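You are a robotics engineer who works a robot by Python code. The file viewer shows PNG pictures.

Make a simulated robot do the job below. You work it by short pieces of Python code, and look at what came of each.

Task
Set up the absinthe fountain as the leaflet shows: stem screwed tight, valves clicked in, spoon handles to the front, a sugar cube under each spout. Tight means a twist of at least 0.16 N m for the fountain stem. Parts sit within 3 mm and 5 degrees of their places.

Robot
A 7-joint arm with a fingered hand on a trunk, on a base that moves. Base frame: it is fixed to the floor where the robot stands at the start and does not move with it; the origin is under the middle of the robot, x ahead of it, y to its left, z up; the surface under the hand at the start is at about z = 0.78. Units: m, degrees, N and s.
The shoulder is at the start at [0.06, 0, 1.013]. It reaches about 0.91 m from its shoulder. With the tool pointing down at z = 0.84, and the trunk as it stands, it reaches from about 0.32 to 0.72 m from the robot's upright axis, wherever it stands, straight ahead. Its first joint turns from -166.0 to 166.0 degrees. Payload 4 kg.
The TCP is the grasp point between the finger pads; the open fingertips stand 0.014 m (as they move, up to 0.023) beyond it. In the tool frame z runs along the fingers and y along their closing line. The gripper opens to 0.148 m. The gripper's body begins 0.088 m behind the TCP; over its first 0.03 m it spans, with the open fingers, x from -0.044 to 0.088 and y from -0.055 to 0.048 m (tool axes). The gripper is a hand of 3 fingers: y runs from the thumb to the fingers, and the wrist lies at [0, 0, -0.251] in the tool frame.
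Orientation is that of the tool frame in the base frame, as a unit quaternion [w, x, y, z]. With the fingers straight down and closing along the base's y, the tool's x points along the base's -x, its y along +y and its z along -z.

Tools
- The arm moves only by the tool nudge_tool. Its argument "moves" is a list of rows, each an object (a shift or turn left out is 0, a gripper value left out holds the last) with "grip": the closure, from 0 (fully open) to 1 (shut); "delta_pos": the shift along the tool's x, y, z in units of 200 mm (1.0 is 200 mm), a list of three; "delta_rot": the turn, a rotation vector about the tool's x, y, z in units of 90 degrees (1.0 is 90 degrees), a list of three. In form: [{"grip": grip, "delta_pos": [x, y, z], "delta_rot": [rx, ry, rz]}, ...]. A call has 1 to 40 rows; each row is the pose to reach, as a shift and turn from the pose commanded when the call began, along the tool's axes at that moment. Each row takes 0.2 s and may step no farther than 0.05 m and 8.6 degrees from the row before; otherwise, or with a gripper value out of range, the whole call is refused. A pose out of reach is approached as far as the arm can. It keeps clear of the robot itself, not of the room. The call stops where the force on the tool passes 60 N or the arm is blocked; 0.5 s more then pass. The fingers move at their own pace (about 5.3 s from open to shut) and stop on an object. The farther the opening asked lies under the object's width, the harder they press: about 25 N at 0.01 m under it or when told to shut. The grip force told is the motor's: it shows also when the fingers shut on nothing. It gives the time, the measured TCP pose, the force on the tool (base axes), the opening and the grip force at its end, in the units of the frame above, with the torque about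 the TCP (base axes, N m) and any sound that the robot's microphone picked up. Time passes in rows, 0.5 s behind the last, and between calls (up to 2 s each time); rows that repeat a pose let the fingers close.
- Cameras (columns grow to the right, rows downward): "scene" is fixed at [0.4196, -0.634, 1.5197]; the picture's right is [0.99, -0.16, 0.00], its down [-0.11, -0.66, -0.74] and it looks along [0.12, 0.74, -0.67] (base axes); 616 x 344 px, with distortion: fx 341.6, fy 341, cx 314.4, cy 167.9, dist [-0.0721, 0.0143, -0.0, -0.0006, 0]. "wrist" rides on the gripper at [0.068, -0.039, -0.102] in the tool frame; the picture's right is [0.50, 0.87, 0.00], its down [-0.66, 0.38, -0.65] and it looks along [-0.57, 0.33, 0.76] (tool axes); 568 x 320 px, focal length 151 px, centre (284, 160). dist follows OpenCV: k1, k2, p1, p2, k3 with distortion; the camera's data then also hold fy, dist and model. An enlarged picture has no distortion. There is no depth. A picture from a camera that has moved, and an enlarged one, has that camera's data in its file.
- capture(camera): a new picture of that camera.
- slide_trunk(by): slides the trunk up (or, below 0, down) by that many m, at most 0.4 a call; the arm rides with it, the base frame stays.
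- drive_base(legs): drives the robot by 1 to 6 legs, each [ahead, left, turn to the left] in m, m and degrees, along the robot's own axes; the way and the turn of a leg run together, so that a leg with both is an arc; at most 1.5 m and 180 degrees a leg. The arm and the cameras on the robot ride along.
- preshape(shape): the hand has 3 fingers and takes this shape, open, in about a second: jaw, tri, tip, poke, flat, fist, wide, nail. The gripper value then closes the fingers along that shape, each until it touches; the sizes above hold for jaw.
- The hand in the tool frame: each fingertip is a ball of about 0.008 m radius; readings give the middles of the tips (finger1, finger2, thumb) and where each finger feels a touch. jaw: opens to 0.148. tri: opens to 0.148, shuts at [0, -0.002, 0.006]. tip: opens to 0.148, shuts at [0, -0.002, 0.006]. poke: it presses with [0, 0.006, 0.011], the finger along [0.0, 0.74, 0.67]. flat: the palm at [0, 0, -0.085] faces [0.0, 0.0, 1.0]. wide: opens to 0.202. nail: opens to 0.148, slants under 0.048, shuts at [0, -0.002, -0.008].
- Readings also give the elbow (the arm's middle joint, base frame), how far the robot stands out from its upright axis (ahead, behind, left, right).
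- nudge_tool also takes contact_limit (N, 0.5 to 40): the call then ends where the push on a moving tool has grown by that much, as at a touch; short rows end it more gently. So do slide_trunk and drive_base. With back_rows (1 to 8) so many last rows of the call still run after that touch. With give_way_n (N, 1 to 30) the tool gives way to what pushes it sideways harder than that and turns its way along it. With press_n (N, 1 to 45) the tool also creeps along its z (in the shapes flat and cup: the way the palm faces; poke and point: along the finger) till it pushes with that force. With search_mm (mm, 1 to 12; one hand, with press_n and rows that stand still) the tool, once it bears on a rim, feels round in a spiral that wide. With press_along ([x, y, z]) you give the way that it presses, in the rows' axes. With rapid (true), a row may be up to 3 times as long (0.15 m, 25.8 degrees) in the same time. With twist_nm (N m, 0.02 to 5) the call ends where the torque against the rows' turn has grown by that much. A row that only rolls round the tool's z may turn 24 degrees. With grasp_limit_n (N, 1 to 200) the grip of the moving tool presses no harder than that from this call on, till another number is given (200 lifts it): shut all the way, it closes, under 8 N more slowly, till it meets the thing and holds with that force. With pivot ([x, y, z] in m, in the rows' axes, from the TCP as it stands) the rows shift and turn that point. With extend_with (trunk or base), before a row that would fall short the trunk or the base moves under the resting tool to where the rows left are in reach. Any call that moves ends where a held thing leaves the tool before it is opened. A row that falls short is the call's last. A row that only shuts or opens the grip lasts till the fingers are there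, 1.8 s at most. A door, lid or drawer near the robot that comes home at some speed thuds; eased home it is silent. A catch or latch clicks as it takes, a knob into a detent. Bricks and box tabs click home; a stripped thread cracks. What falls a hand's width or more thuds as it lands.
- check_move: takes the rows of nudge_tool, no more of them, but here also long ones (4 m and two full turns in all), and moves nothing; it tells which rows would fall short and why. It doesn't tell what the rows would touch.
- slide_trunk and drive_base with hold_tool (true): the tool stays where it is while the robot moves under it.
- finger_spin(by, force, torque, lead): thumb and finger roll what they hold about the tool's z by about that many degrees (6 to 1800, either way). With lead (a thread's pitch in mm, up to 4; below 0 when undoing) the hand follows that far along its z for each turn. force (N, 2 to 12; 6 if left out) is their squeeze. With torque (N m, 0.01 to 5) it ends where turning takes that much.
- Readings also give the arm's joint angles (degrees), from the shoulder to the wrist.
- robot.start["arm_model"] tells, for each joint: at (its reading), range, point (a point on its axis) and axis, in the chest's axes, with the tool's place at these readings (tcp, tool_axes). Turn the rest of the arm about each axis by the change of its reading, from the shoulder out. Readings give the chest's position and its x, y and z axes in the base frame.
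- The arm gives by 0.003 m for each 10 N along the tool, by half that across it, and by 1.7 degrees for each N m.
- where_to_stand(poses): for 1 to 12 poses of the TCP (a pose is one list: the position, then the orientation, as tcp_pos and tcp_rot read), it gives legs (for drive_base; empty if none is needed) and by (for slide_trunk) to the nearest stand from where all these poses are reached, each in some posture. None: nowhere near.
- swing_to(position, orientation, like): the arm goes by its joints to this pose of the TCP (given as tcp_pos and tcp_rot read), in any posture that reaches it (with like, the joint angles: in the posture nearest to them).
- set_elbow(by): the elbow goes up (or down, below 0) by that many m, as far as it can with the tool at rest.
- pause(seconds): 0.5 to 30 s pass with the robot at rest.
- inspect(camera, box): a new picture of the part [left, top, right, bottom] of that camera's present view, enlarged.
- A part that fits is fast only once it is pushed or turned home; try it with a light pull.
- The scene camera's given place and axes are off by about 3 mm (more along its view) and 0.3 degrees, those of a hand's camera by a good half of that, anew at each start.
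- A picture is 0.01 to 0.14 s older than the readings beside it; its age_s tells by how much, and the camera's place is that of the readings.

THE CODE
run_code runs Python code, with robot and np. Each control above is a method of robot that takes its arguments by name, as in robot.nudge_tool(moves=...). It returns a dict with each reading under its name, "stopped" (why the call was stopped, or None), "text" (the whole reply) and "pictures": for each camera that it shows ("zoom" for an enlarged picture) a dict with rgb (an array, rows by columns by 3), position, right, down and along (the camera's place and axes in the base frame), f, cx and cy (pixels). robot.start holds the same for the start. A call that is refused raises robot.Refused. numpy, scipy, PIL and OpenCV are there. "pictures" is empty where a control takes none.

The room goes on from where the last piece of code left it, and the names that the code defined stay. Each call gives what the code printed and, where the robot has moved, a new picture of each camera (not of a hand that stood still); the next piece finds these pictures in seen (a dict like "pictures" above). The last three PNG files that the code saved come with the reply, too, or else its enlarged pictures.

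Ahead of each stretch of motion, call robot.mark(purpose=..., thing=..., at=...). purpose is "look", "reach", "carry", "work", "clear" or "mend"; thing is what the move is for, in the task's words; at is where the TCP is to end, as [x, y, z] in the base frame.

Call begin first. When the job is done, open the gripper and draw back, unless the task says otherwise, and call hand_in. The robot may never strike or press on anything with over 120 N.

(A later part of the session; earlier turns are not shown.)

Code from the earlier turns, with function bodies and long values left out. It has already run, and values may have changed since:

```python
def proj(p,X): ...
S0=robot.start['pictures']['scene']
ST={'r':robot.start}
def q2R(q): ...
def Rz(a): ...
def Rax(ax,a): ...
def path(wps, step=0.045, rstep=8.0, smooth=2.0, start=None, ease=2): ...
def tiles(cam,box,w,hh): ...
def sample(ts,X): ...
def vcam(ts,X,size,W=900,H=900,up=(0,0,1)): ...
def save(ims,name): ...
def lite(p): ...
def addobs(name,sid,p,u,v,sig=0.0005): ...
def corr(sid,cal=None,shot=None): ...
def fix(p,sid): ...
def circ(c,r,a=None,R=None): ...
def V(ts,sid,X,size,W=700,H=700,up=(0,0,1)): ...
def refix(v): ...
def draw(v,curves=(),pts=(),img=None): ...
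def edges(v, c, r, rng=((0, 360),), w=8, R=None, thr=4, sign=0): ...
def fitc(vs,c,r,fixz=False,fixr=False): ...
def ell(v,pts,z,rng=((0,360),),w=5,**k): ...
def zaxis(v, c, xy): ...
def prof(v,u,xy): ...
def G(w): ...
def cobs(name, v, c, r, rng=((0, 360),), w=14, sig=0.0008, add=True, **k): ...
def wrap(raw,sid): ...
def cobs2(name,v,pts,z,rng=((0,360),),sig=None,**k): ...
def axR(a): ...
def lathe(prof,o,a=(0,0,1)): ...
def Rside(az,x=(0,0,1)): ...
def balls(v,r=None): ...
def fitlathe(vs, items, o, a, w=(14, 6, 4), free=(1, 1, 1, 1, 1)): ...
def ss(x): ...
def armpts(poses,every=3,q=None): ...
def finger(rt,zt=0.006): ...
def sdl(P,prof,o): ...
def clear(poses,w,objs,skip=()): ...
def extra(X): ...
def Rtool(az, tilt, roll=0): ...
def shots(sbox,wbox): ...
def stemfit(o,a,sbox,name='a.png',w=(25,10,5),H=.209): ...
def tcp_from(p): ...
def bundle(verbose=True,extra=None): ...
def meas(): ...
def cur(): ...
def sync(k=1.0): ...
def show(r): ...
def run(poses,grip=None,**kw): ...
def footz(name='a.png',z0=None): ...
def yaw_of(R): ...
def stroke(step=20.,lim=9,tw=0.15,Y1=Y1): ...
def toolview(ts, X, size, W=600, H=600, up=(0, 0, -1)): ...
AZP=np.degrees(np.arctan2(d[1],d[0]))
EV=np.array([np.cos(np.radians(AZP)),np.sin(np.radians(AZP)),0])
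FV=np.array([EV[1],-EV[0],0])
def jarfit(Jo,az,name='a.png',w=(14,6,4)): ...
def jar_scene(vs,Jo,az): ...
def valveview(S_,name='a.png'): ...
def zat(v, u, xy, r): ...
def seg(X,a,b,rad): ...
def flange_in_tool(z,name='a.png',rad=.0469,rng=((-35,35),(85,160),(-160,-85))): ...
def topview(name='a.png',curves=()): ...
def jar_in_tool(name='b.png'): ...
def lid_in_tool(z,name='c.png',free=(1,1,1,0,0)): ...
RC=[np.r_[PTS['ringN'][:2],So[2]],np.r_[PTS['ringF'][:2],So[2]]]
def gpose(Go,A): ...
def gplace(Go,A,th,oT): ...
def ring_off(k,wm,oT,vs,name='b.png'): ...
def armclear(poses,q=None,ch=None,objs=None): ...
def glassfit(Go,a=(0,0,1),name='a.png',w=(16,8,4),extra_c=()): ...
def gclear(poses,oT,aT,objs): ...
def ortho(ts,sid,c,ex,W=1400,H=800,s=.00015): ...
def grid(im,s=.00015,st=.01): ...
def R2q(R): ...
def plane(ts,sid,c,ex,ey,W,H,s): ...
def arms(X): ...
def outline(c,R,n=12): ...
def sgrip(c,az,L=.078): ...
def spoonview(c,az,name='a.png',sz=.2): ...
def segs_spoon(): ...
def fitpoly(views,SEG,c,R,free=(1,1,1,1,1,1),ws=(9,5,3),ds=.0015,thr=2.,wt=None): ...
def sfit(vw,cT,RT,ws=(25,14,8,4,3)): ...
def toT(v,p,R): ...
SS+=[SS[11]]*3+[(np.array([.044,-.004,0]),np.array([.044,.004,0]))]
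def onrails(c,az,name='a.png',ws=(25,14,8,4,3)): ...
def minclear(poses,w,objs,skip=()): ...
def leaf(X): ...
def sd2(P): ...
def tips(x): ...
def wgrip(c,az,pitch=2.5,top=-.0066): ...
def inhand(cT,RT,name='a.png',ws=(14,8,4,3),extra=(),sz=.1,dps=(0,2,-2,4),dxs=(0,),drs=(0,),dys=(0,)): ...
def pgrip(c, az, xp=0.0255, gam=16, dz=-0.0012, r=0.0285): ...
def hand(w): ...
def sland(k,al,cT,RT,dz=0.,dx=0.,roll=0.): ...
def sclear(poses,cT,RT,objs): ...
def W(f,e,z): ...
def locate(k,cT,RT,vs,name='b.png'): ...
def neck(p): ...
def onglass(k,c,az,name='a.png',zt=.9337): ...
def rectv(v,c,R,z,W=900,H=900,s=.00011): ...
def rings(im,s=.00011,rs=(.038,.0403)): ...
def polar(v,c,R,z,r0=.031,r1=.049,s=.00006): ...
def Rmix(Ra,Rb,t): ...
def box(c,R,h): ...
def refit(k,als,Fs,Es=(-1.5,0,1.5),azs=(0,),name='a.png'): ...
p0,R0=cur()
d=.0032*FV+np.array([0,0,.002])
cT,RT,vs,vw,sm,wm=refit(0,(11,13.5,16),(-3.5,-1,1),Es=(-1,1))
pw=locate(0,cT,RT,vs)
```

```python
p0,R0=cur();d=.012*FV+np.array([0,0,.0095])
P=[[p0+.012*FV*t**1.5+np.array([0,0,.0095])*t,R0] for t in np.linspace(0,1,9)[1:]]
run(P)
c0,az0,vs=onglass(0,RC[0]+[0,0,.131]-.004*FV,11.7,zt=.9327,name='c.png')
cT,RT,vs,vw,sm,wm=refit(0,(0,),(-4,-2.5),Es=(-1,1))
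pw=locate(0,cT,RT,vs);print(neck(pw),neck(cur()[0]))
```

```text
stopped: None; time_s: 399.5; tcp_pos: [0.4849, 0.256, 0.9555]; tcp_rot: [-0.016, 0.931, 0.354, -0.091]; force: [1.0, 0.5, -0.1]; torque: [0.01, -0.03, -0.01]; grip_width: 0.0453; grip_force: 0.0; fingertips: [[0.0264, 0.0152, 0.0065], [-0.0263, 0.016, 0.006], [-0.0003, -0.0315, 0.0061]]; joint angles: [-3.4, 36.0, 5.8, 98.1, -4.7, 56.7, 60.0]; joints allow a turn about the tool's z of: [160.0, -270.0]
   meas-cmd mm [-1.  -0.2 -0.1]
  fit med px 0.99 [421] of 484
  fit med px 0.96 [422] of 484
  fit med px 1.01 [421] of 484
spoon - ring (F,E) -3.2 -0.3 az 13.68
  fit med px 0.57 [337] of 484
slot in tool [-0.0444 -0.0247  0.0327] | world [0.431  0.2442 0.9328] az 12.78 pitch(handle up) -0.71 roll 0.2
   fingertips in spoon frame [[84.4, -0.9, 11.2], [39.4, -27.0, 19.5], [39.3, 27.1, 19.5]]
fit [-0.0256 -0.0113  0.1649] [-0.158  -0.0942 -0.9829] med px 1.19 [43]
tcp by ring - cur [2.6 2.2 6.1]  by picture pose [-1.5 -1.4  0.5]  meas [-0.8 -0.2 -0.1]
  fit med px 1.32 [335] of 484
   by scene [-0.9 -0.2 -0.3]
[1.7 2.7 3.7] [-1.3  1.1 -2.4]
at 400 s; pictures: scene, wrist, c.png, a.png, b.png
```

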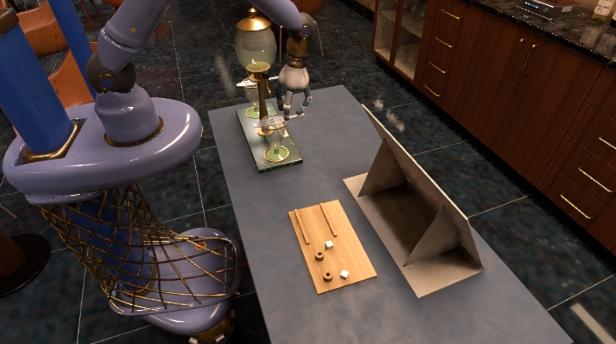

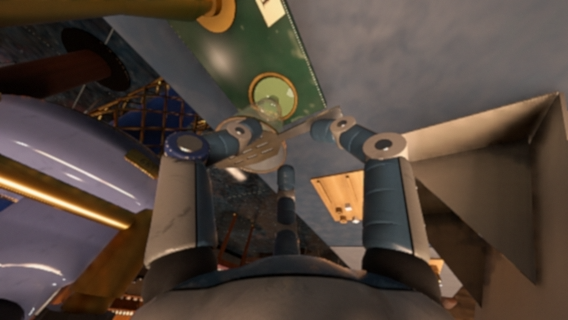

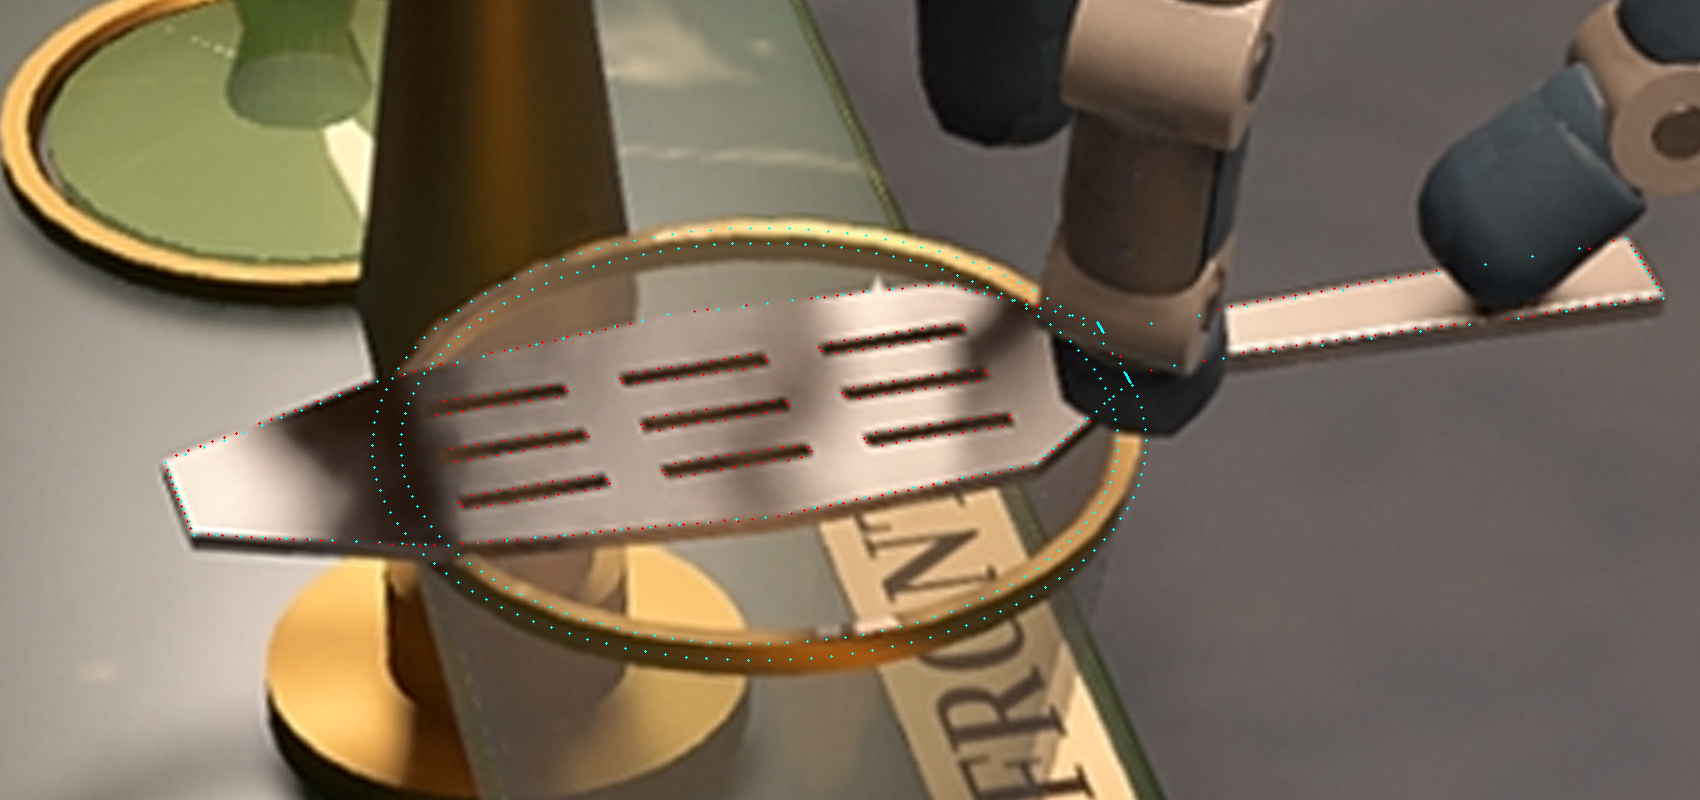

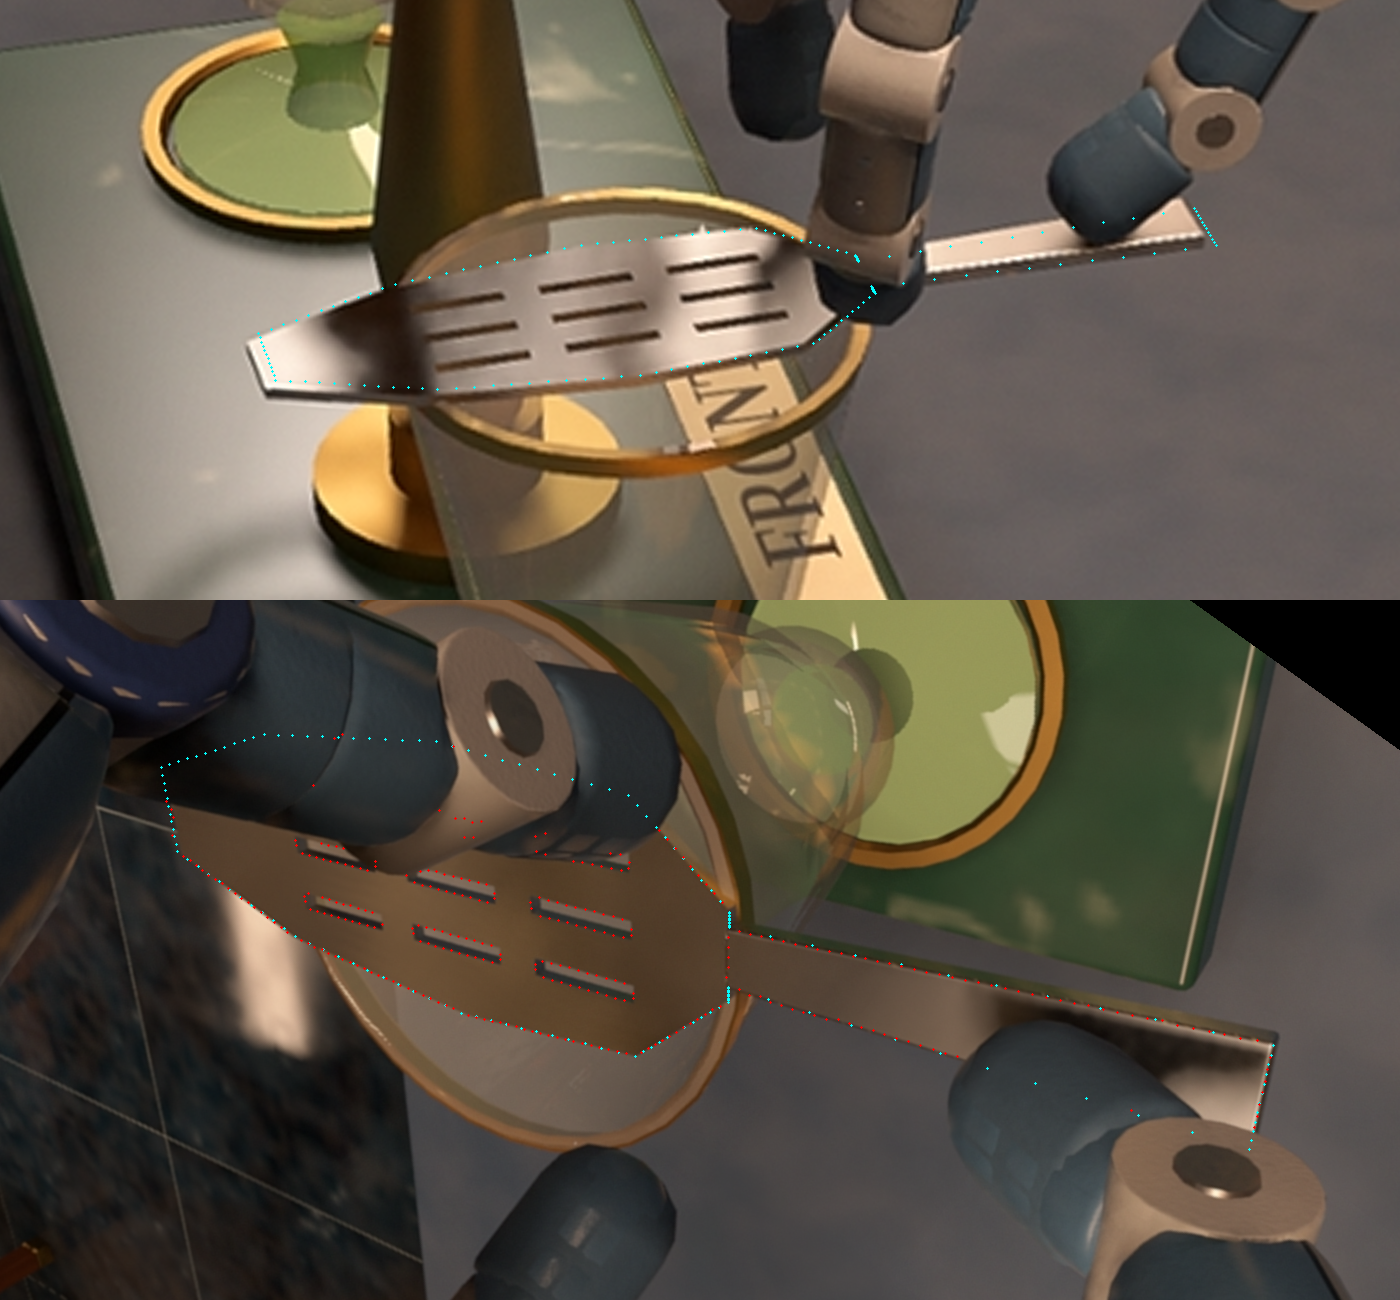

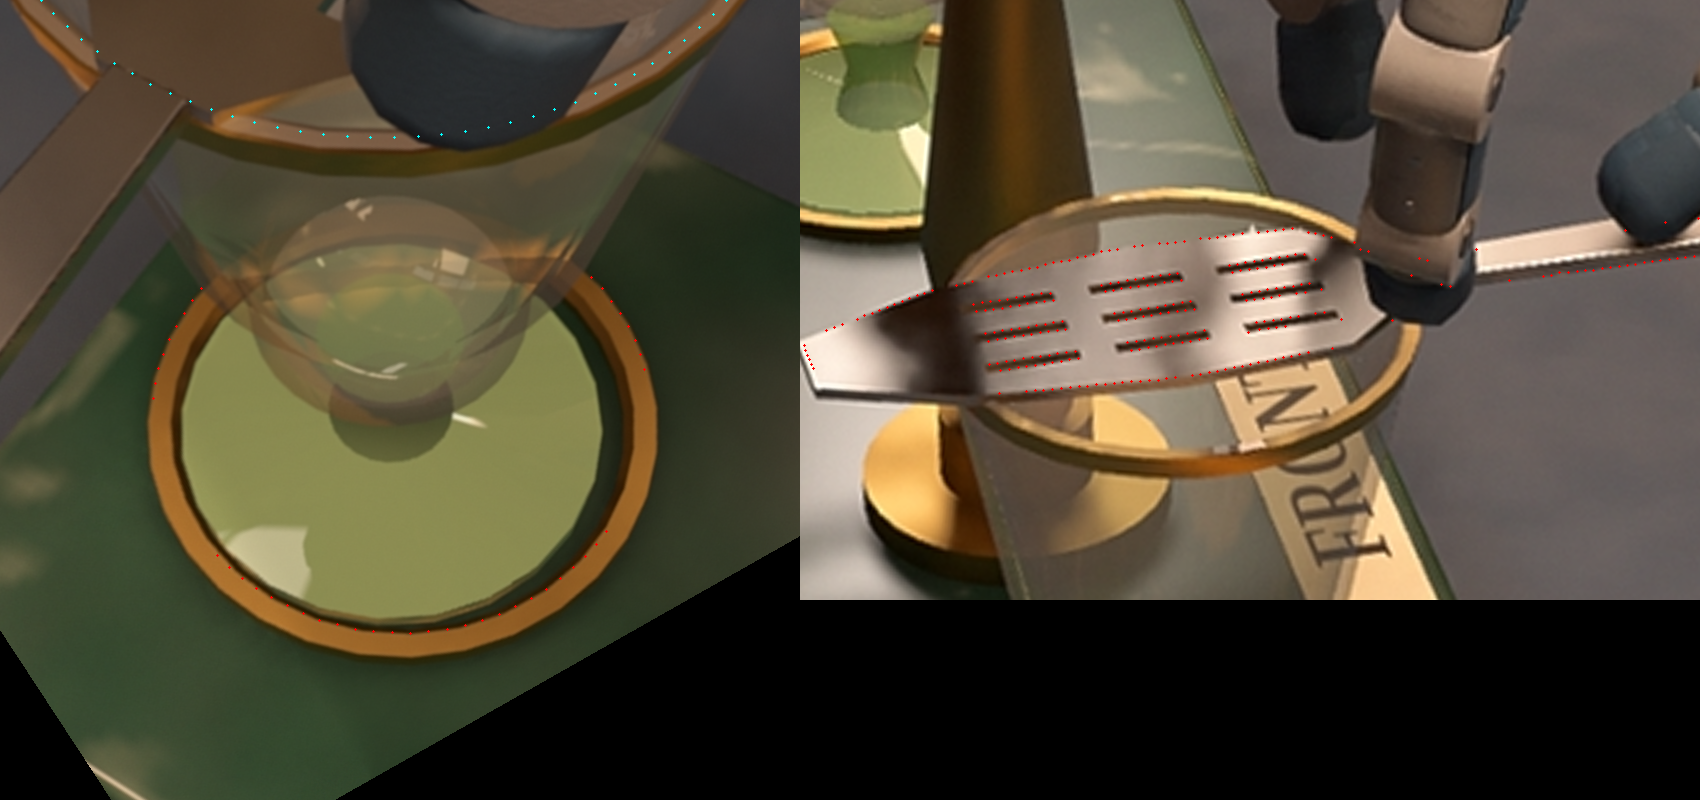

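```python
p0,R0=cur();Rm=meas()[1]
r_=.0158;m=np.array([-.433*r_,-.25*r_,.0067])
Xh=p0+Rm@(cT+RT@[.0965,0,-.0013]);pt=Xh-Rm@m;print(Xh,pt,(pt-p0)@FV,(pt-p0)@EV)
P=path([(p0+.022*FV+[0,0,.003],R0),(np.r_[(pt+.001*FV)[:2],p0[2]-.001],R0),(pt,R0)],step=.009,ease=2,smooth=2)
ws=[.045]*len(P)
for i in range(4,len(P)): ws[i]=max(.026,.045-(i-3)*.0056)
for q,w in zip(P,ws):
    r=w/2+.008;T=np.array([[.866*r,.5*r,.006],[-.866*r,.5*r,.006],[0,-r,.006]]);print(w,(((q[0]+T@Rm.T)-(p0+Rm@cT))@Rz(12.8)*1e3).round().tolist())
```

```text
[0.5251 0.2655 0.9303] [0.5339 0.2673 0.9354] 0.0495012141642271 0.001219721106109913
0.045 [[88.0, -1.0, 12.0], [42.0, -27.0, 20.0], [43.0, 26.0, 20.0]]
0.045 [[94.0, -1.0, 13.0], [48.0, -27.0, 21.0], [49.0, 26.0, 21.0]]
0.045 [[102.0, -1.0, 14.0], [57.0, -27.0, 22.0], [58.0, 26.0, 22.0]]
0.045 [[111.0, -1.0, 14.0], [65.0, -27.0, 22.0], [66.0, 26.0, 22.0]]
0.0394 [[117.0, -1.0, 13.0], [76.0, -24.0, 21.0], [77.0, 24.0, 21.0]]
0.0338 [[123.0, -1.0, 12.0], [86.0, -22.0, 19.0], [87.0, 21.0, 19.0]]
0.0282 [[126.0, -1.0, 10.0], [93.0, -19.0, 16.0], [94.0, 19.0, 16.0]]
0.026 [[125.0, -1.0, 2.0], [94.0, -18.0, 7.0], [95.0, 18.0, 7.0]]
0.026 [[125.0, -1.0, -4.0], [94.0, -18.0, 2.0], [95.0, 18.0, 2.0]]
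0.026 [[125.0, -1.0, -7.0], [94.0, -18.0, -1.0], [94.0, 18.0, -1.0]]
at 400 s; pictures: none, as the robot has not moved
```

```python
P[-1][0]=P[-1][0]+[0,0,.0006];P[4][2]=G(.026)
robot.mark(purpose='reach',thing='spoon',at=P[-1][0].tolist())
run(P,grasp_limit_n=2)
p1=cur()[0];cT=meas()[1].T@(p0+Rm@cT-p1)
cT,RT,vs,vw,sm,wm=inhand(cT,RT,dps=(0,1),dys=(0,1,-1),dxs=(0,.0015,-.0015))
c0,az0,vs=onglass(0,c0,az0,zt=.9327,name='c.png')
```

```text
stopped: None; time_s: 401.9; tcp_pos: [0.5347, 0.2674, 0.9358]; tcp_rot: [-0.015, 0.931, 0.354, -0.09]; force: [0.7, 0.1, -0.6]; torque: [0.01, -0.02, -0.01]; grip_width: 0.0276; grip_force: 0.1; fingertips: [[0.0166, 0.0095, 0.0047], [-0.0161, 0.0093, 0.0051], [0.0007, -0.0217, 0.0047]]; joint angles: [-4.7, 45.0, 5.3, 84.8, -4.8, 60.9, 60.2]; joints allow a turn about the tool's z of: [150.0, -270.0]
   meas-cmd mm [ 0.8  0.1 -0.2]
  fit med px 0.61 [215] of 484
slot in tool [-0.0944 -0.05    0.0248] | world [0.4277 0.2414 0.931 ] az 13.0 pitch(handle up) -1.03 roll 2.08
   fingertips in spoon frame [[127.4, 0.9, -1.6], [98.9, -14.4, 3.3], [98.9, 20.8, 2.6]]
  fit med px 0.79 [424] of 484
  fit med px 0.87 [424] of 484
  fit med px 0.8 [424] of 484
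spoon - ring (F,E) -3.3 -0.3 az 13.89
at 402 s; pictures: scene, wrist, a.png, c.png
```

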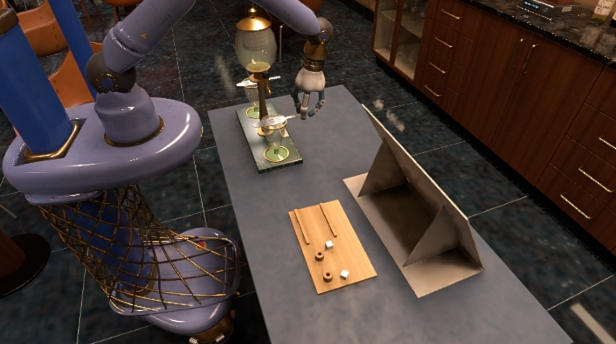

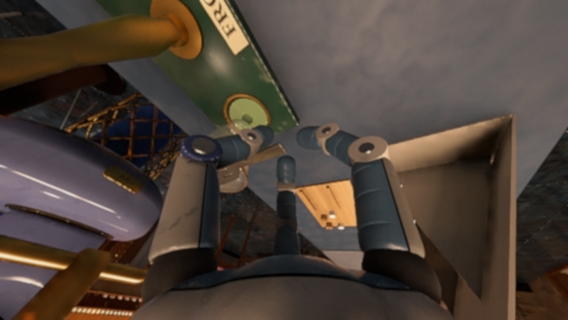

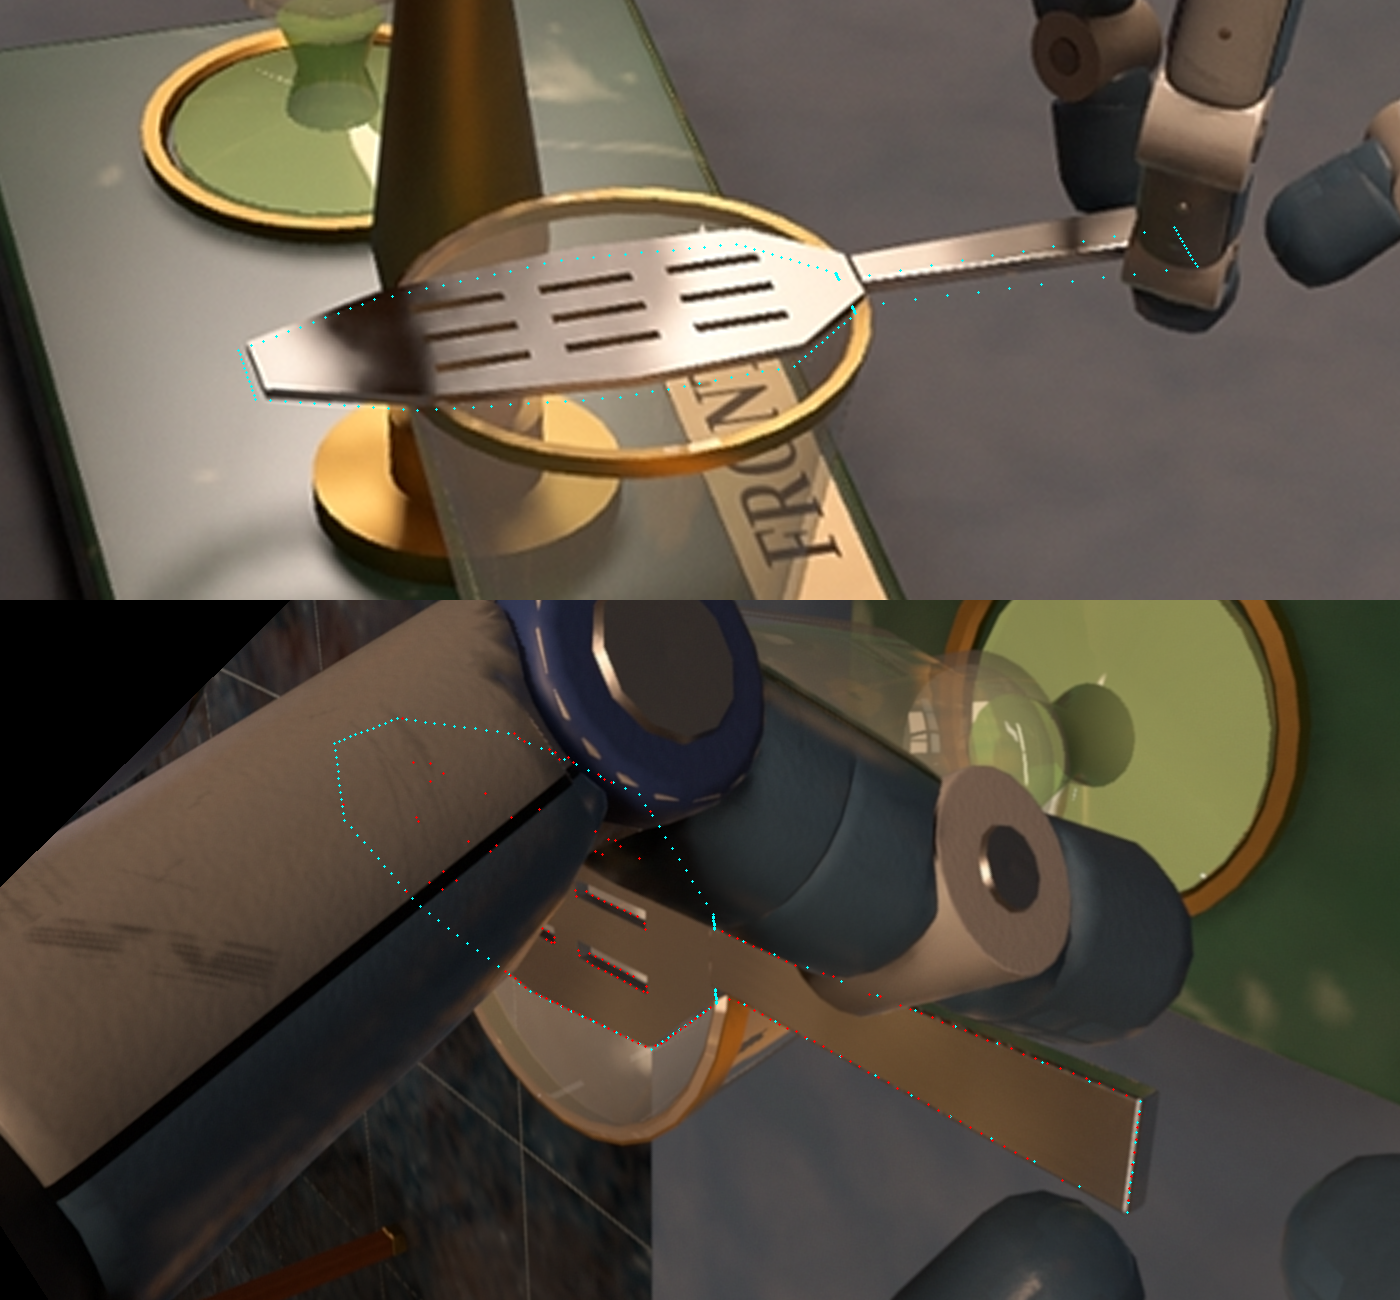

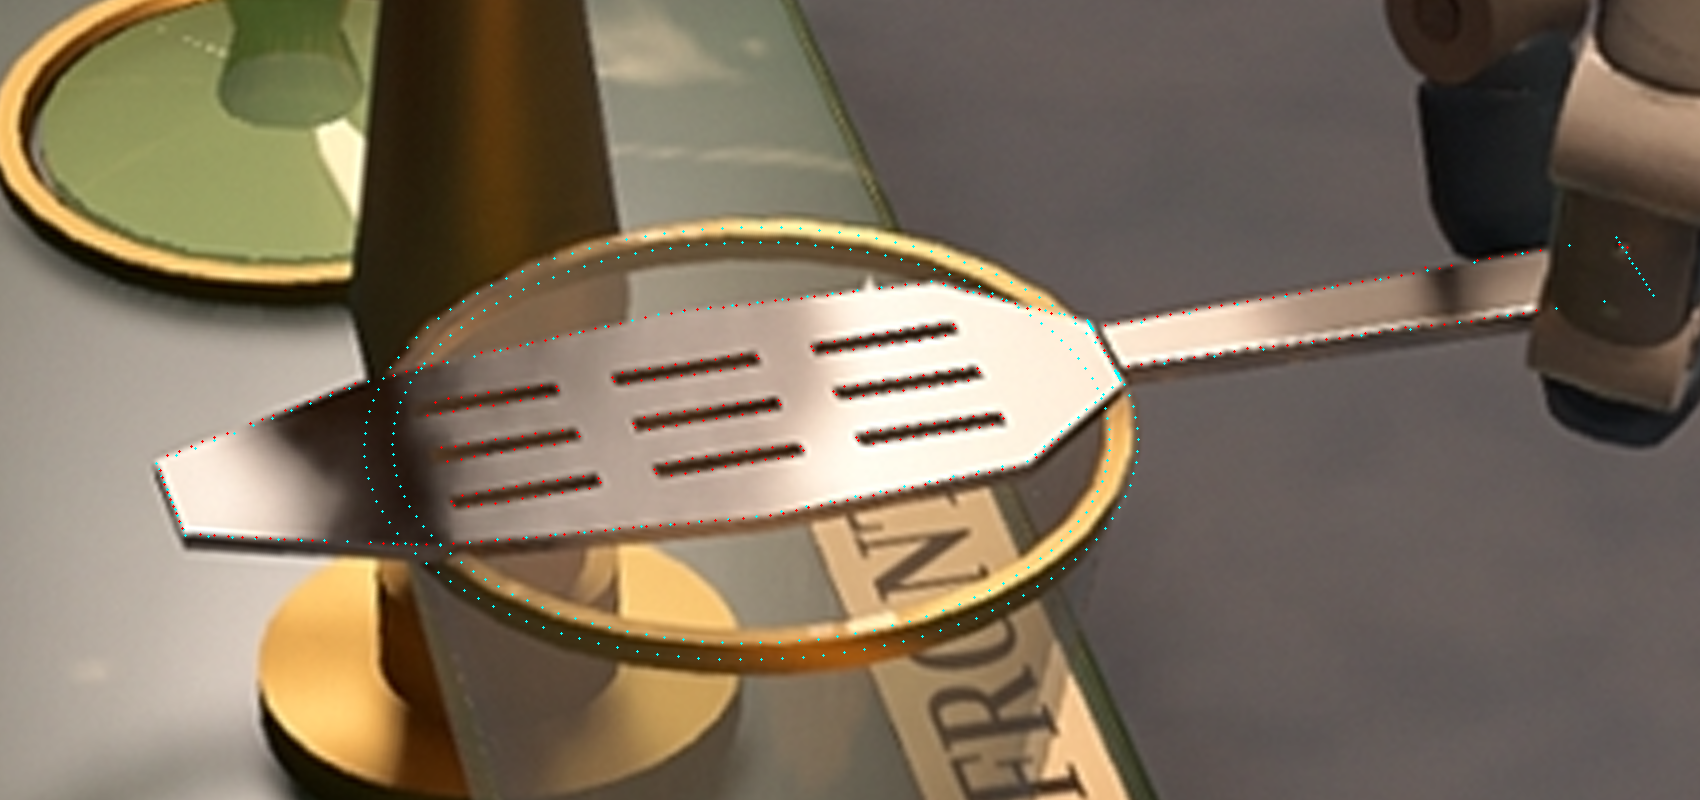

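```python
p0,R0=cur();pm,Rm=meas()
Xh=c0+Rz(az0)@[.095,0,0]
u=proj(S0,Xh)[0].astype(int);sm=tiles('scene',[u[0]-50,u[1]-28,u[0]+50,u[1]+28],100,56);v2=V(sm,'S',Xh+.005*FV,.05,1400,800)
def ballc(v,X,r=.008):
    d=X-v['position'];d/=np.linalg.norm(d);a=np.cross(d,[0,0,1.]);a/=np.linalg.norm(a);b=np.cross(d,a);t=np.radians(np.arange(0,360,8))
    return X+r*(np.cos(t)[:,None]*a+np.sin(t)[:,None]*b)
T=np.array(ST['r']['fingertips'])
vT=toT(vs,p0,Rm)
cJ,RJ,E=fitpoly([vw,vT],SS,Rm.T@(c0-p0),Rm.T@Rz(13.2),ws=(14,8,5,3),thr=1.5)
Rw=Rm@RJ;print(p0+Rm@cJ,np.degrees(np.arctan2(Rw[1,0],Rw[0,0])),np.degrees(np.arcsin(Rw[2,:2])));print(((T-cJ)@RJ*1e3).round(1))
v3=toolview(wm,cJ+RJ@[.1,0,0],.04,1400,800,up=RJ[:,1])
save([draw(v2,[outline(p0+Rm@cJ,Rw)]+[ballc(v2,p0+Rm@t) for t in T])],'a.png')
save([draw(v3,[outline(cJ,RJ),outline(cJ-.003*RJ[:,2],RJ)]+[ballc(v3,t) for t in T])],'b.png')
```

```text
fit med px 0.68 [204, 376] of 484
[0.4292 0.2438 0.9323] 13.081352270186567 [0.1316 0.2435]
[[125.4  -1.2  -4.7]
 [ 97.  -16.7   0.2]
 [ 97.   18.6   0.7]]
at 402 s; pictures: a.png, b.png
```

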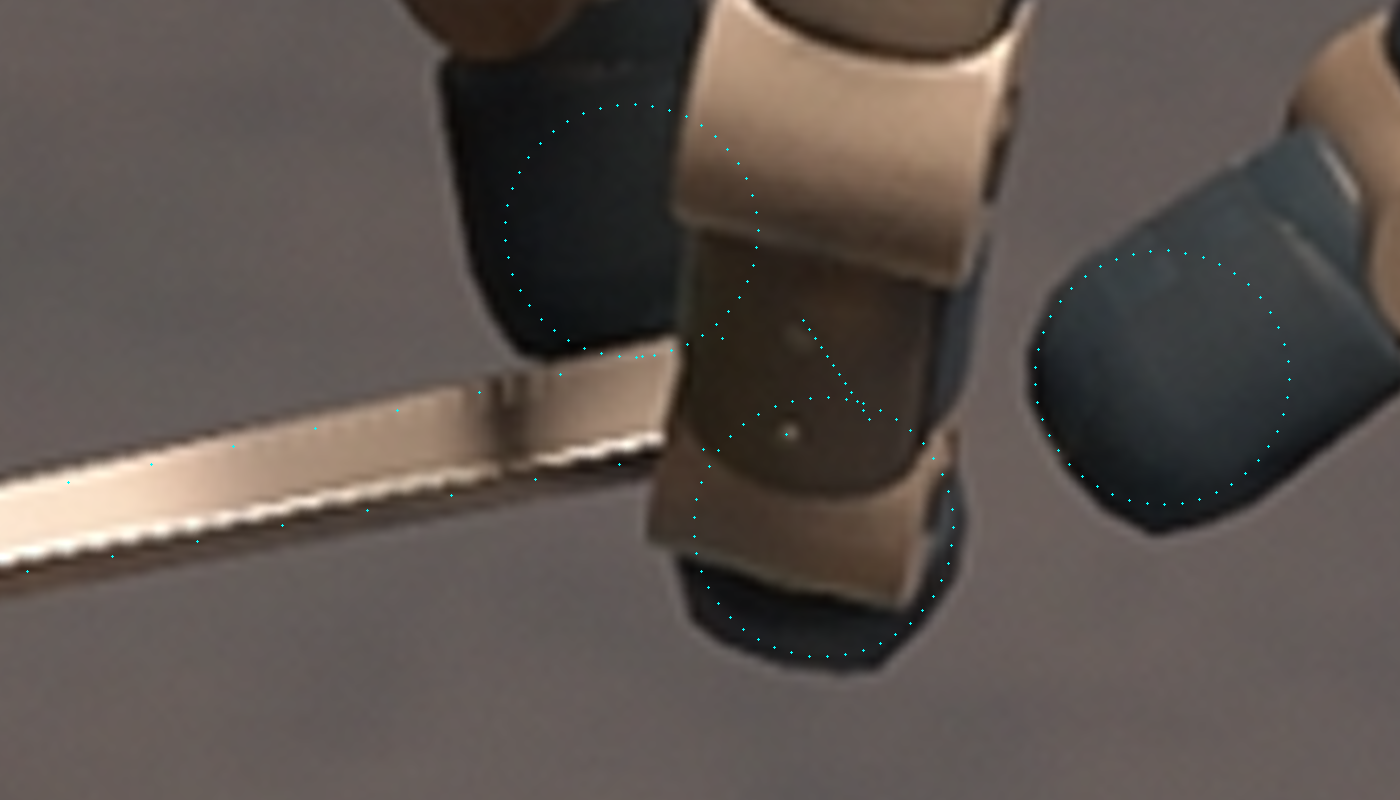

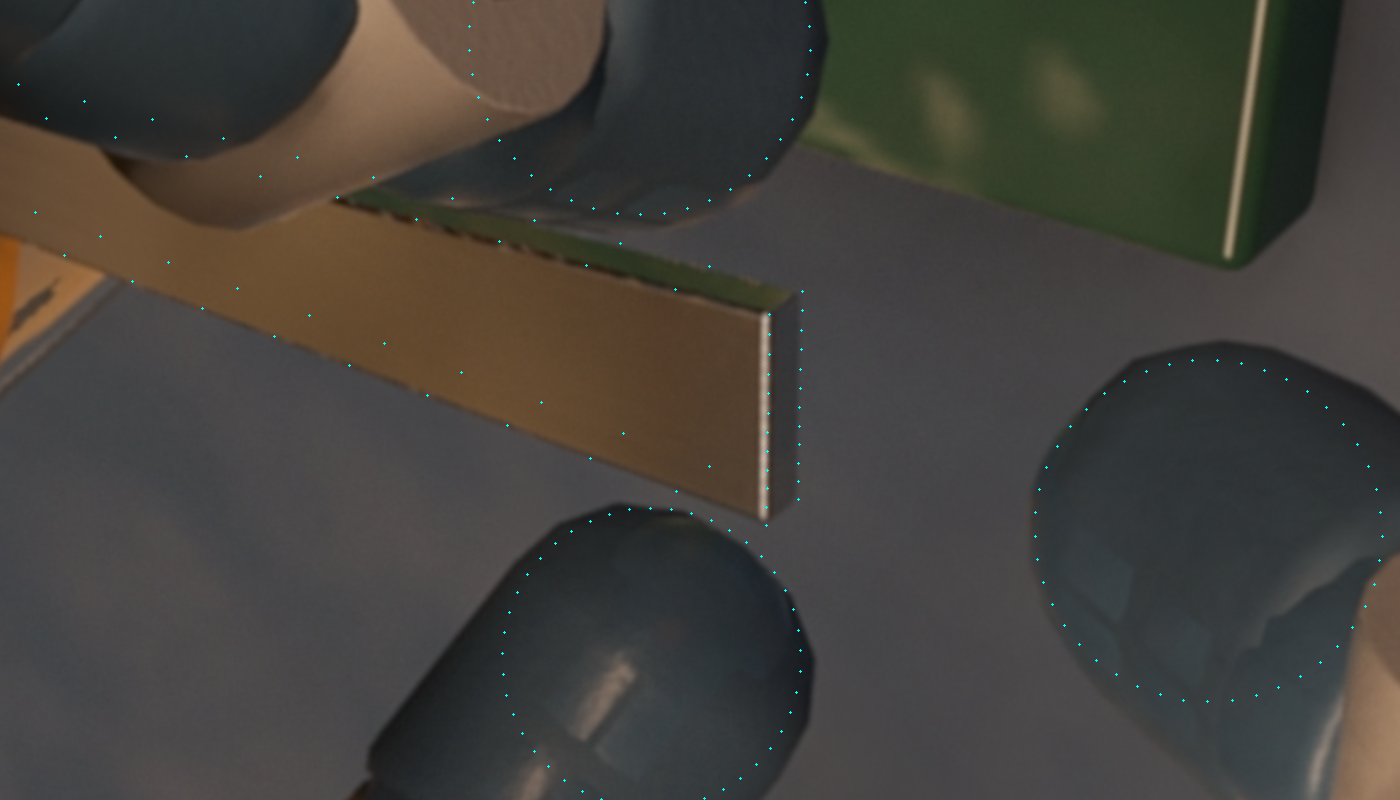

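```python
p0,R0=cur();d=-.0028*FV-.0005*EV-np.array([0,0,.0018]);p1=p0+d
run([[p0+d*.5,R0],[p1,R0],[p1,R0,G(.0105)],[p1,R0],[p1,R0]],grasp_limit_n=2)
def joint(c0,az0):
    p0,R0=cur();pm,Rm=meas()
    c0,az0,vs=onglass(0,c0,az0,zt=.9327,name='c.png')
    wm=tiles('wrist',[200,100,340,200],92,52);cJ,RJ=Rm.T@(c0-p0),Rm.T@Rz(az0-.6)
    vw=toolview(wm,cJ+.06*RJ[:,0],.07,1400,700,up=RJ[:,1])
    cJ,RJ,E=fitpoly([vw,toT(vs,p0,Rm)],SS,cJ,RJ,ws=(14,8,5,3),thr=1.5);T=np.array(ST['r']['fingertips'])
    Rw=Rm@RJ;print(p0+Rm@cJ,np.degrees(np.arctan2(Rw[1,0],Rw[0,0])),np.degrees(np.arcsin(Rw[2,:2])));print(((T-cJ)@RJ*1e3).round(1).tolist())
    save([draw(vw,[outline(cJ,RJ)])],'b.png');return c0,az0
c0,az0=joint(c0,az0)
```

```text
stopped: None; time_s: 403.7; tcp_pos: [0.5305, 0.2673, 0.9349]; tcp_rot: [-0.015, 0.931, 0.354, -0.09]; force: [0.9, 0.3, 0.6]; mean force: [0.15, -0.05, 0.44]; torque: [-0.05, 0.01, -0.01]; grip_width: 0.0126; grip_force: 2.2; fingertips: [[0.0111, 0.0066, 0.0045], [-0.0122, 0.0088, 0.0065], [-0.0001, -0.0134, 0.0054]]; touch: [None, [-0.0092, 0.0018, 0.0053], [-0.0032, -0.0068, 0.0049]]; joint angles: [-4.7, 44.6, 5.3, 86.0, -4.8, 60.2, 60.2]; joints allow a turn about the tool's z of: [150.0, -270.0]
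   meas-cmd mm [-1.   1.   0.7]
  fit med px 0.83 [427] of 484
  fit med px 0.84 [428] of 484
  fit med px 0.87 [427] of 484
spoon - ring (F,E) -1.7 -0.5 az 13.28
  fit med px 0.63 [98, 389] of 484
[0.4307 0.2433 0.9326] 12.49770126752089 [0.2134 0.2221]
[[115.0, 0.5, -5.5], [95.7, -12.7, -3.9], [95.6, 12.6, -2.8]]
at 404 s; pictures: scene, wrist, c.png, b.png
```

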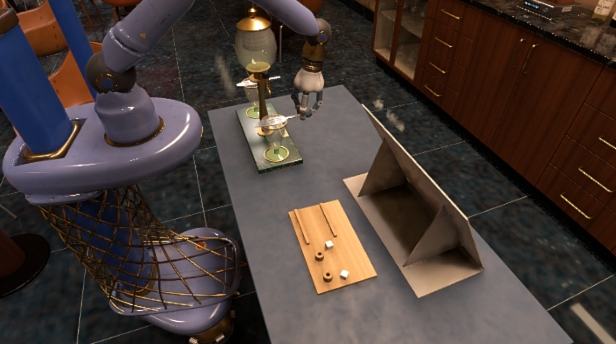

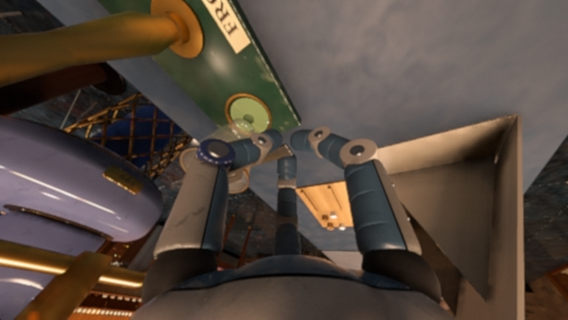

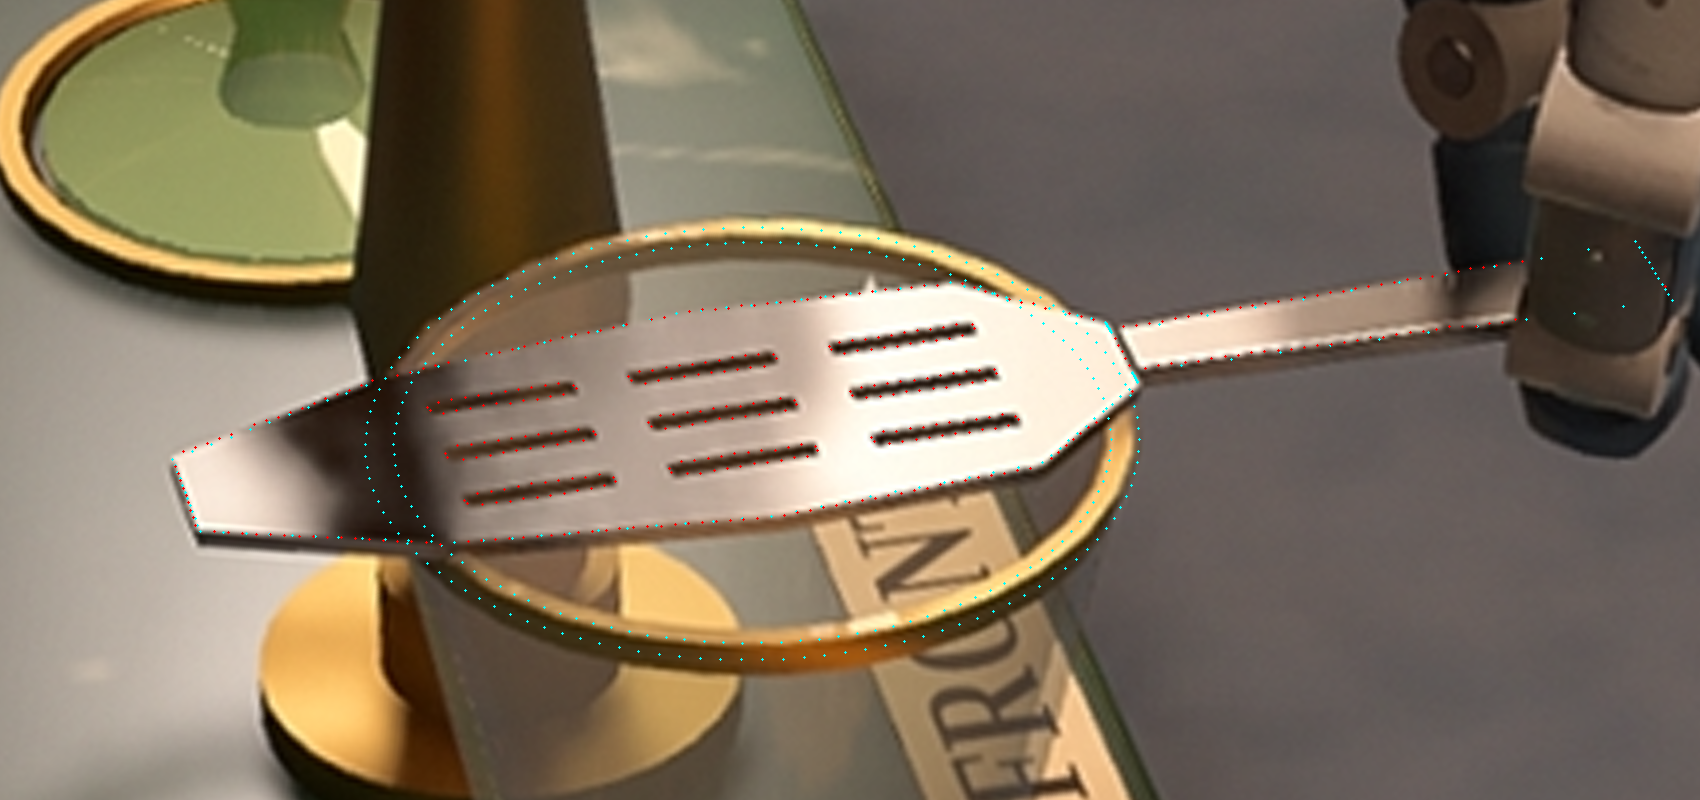

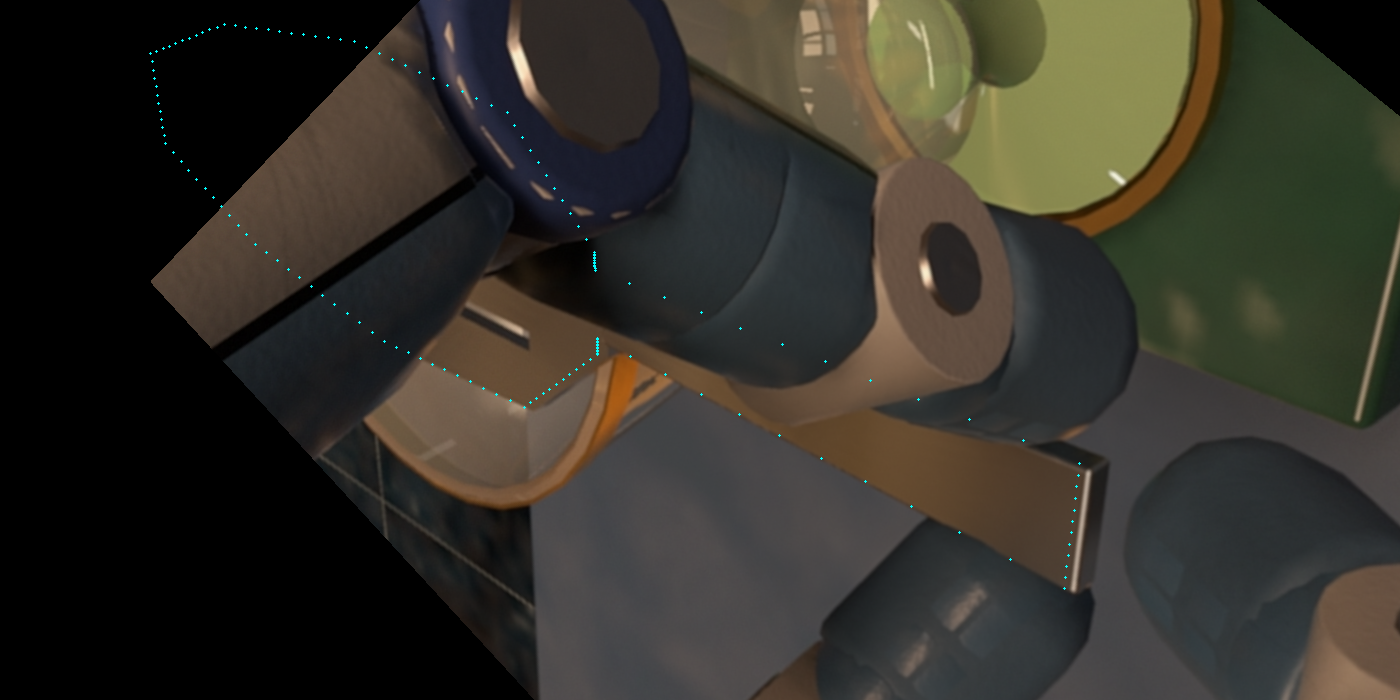

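```python
p0,R0=cur();d=.0026*FV-.001*EV;up=np.array([0,0,.0007])
robot.mark(purpose='work',thing='spoon',at=(p0+d).tolist())
run([[p0+d*.2+up,R0],[p0+d*.6+up,R0],[p0+d+up*.3,R0]])
c0,az0=joint(c0+.0026*FV,az0-.4)
```

```text
stopped: None; time_s: 404.7; tcp_pos: [0.534, 0.2671, 0.935]; tcp_rot: [-0.015, 0.931, 0.354, -0.09]; force: [0.5, 0.1, -0.7]; torque: [0.02, -0.02, -0.02]; grip_width: 0.0129; grip_force: 2.6; fingertips: [[0.0111, 0.0066, 0.0045], [-0.0137, 0.0076, 0.0057], [-0.0001, -0.0134, 0.0054]]; touch: [None, [-0.009, 0.0019, 0.0051], [-0.003, -0.0071, 0.0054]]; joint angles: [-4.6, 45.1, 5.2, 85.0, -4.8, 60.6, 60.1]; joints allow a turn about the tool's z of: [150.0, -270.0]
   meas-cmd mm [0.  1.  0.4]
  fit med px 0.75 [420] of 484
  fit med px 0.76 [420] of 484
  fit med px 0.76 [421] of 484
spoon - ring (F,E) 1.6 -0.9 az 12.64
  fit med px 0.56 [140, 373] of 484
[0.4342 0.2436 0.9327] 12.16008099093638 [0.1183 0.2366]
[[114.2, 0.9, -5.0], [93.3, -12.2, -2.3], [94.8, 12.8, -2.3]]
at 405 s; pictures: scene, wrist, c.png, b.png
```

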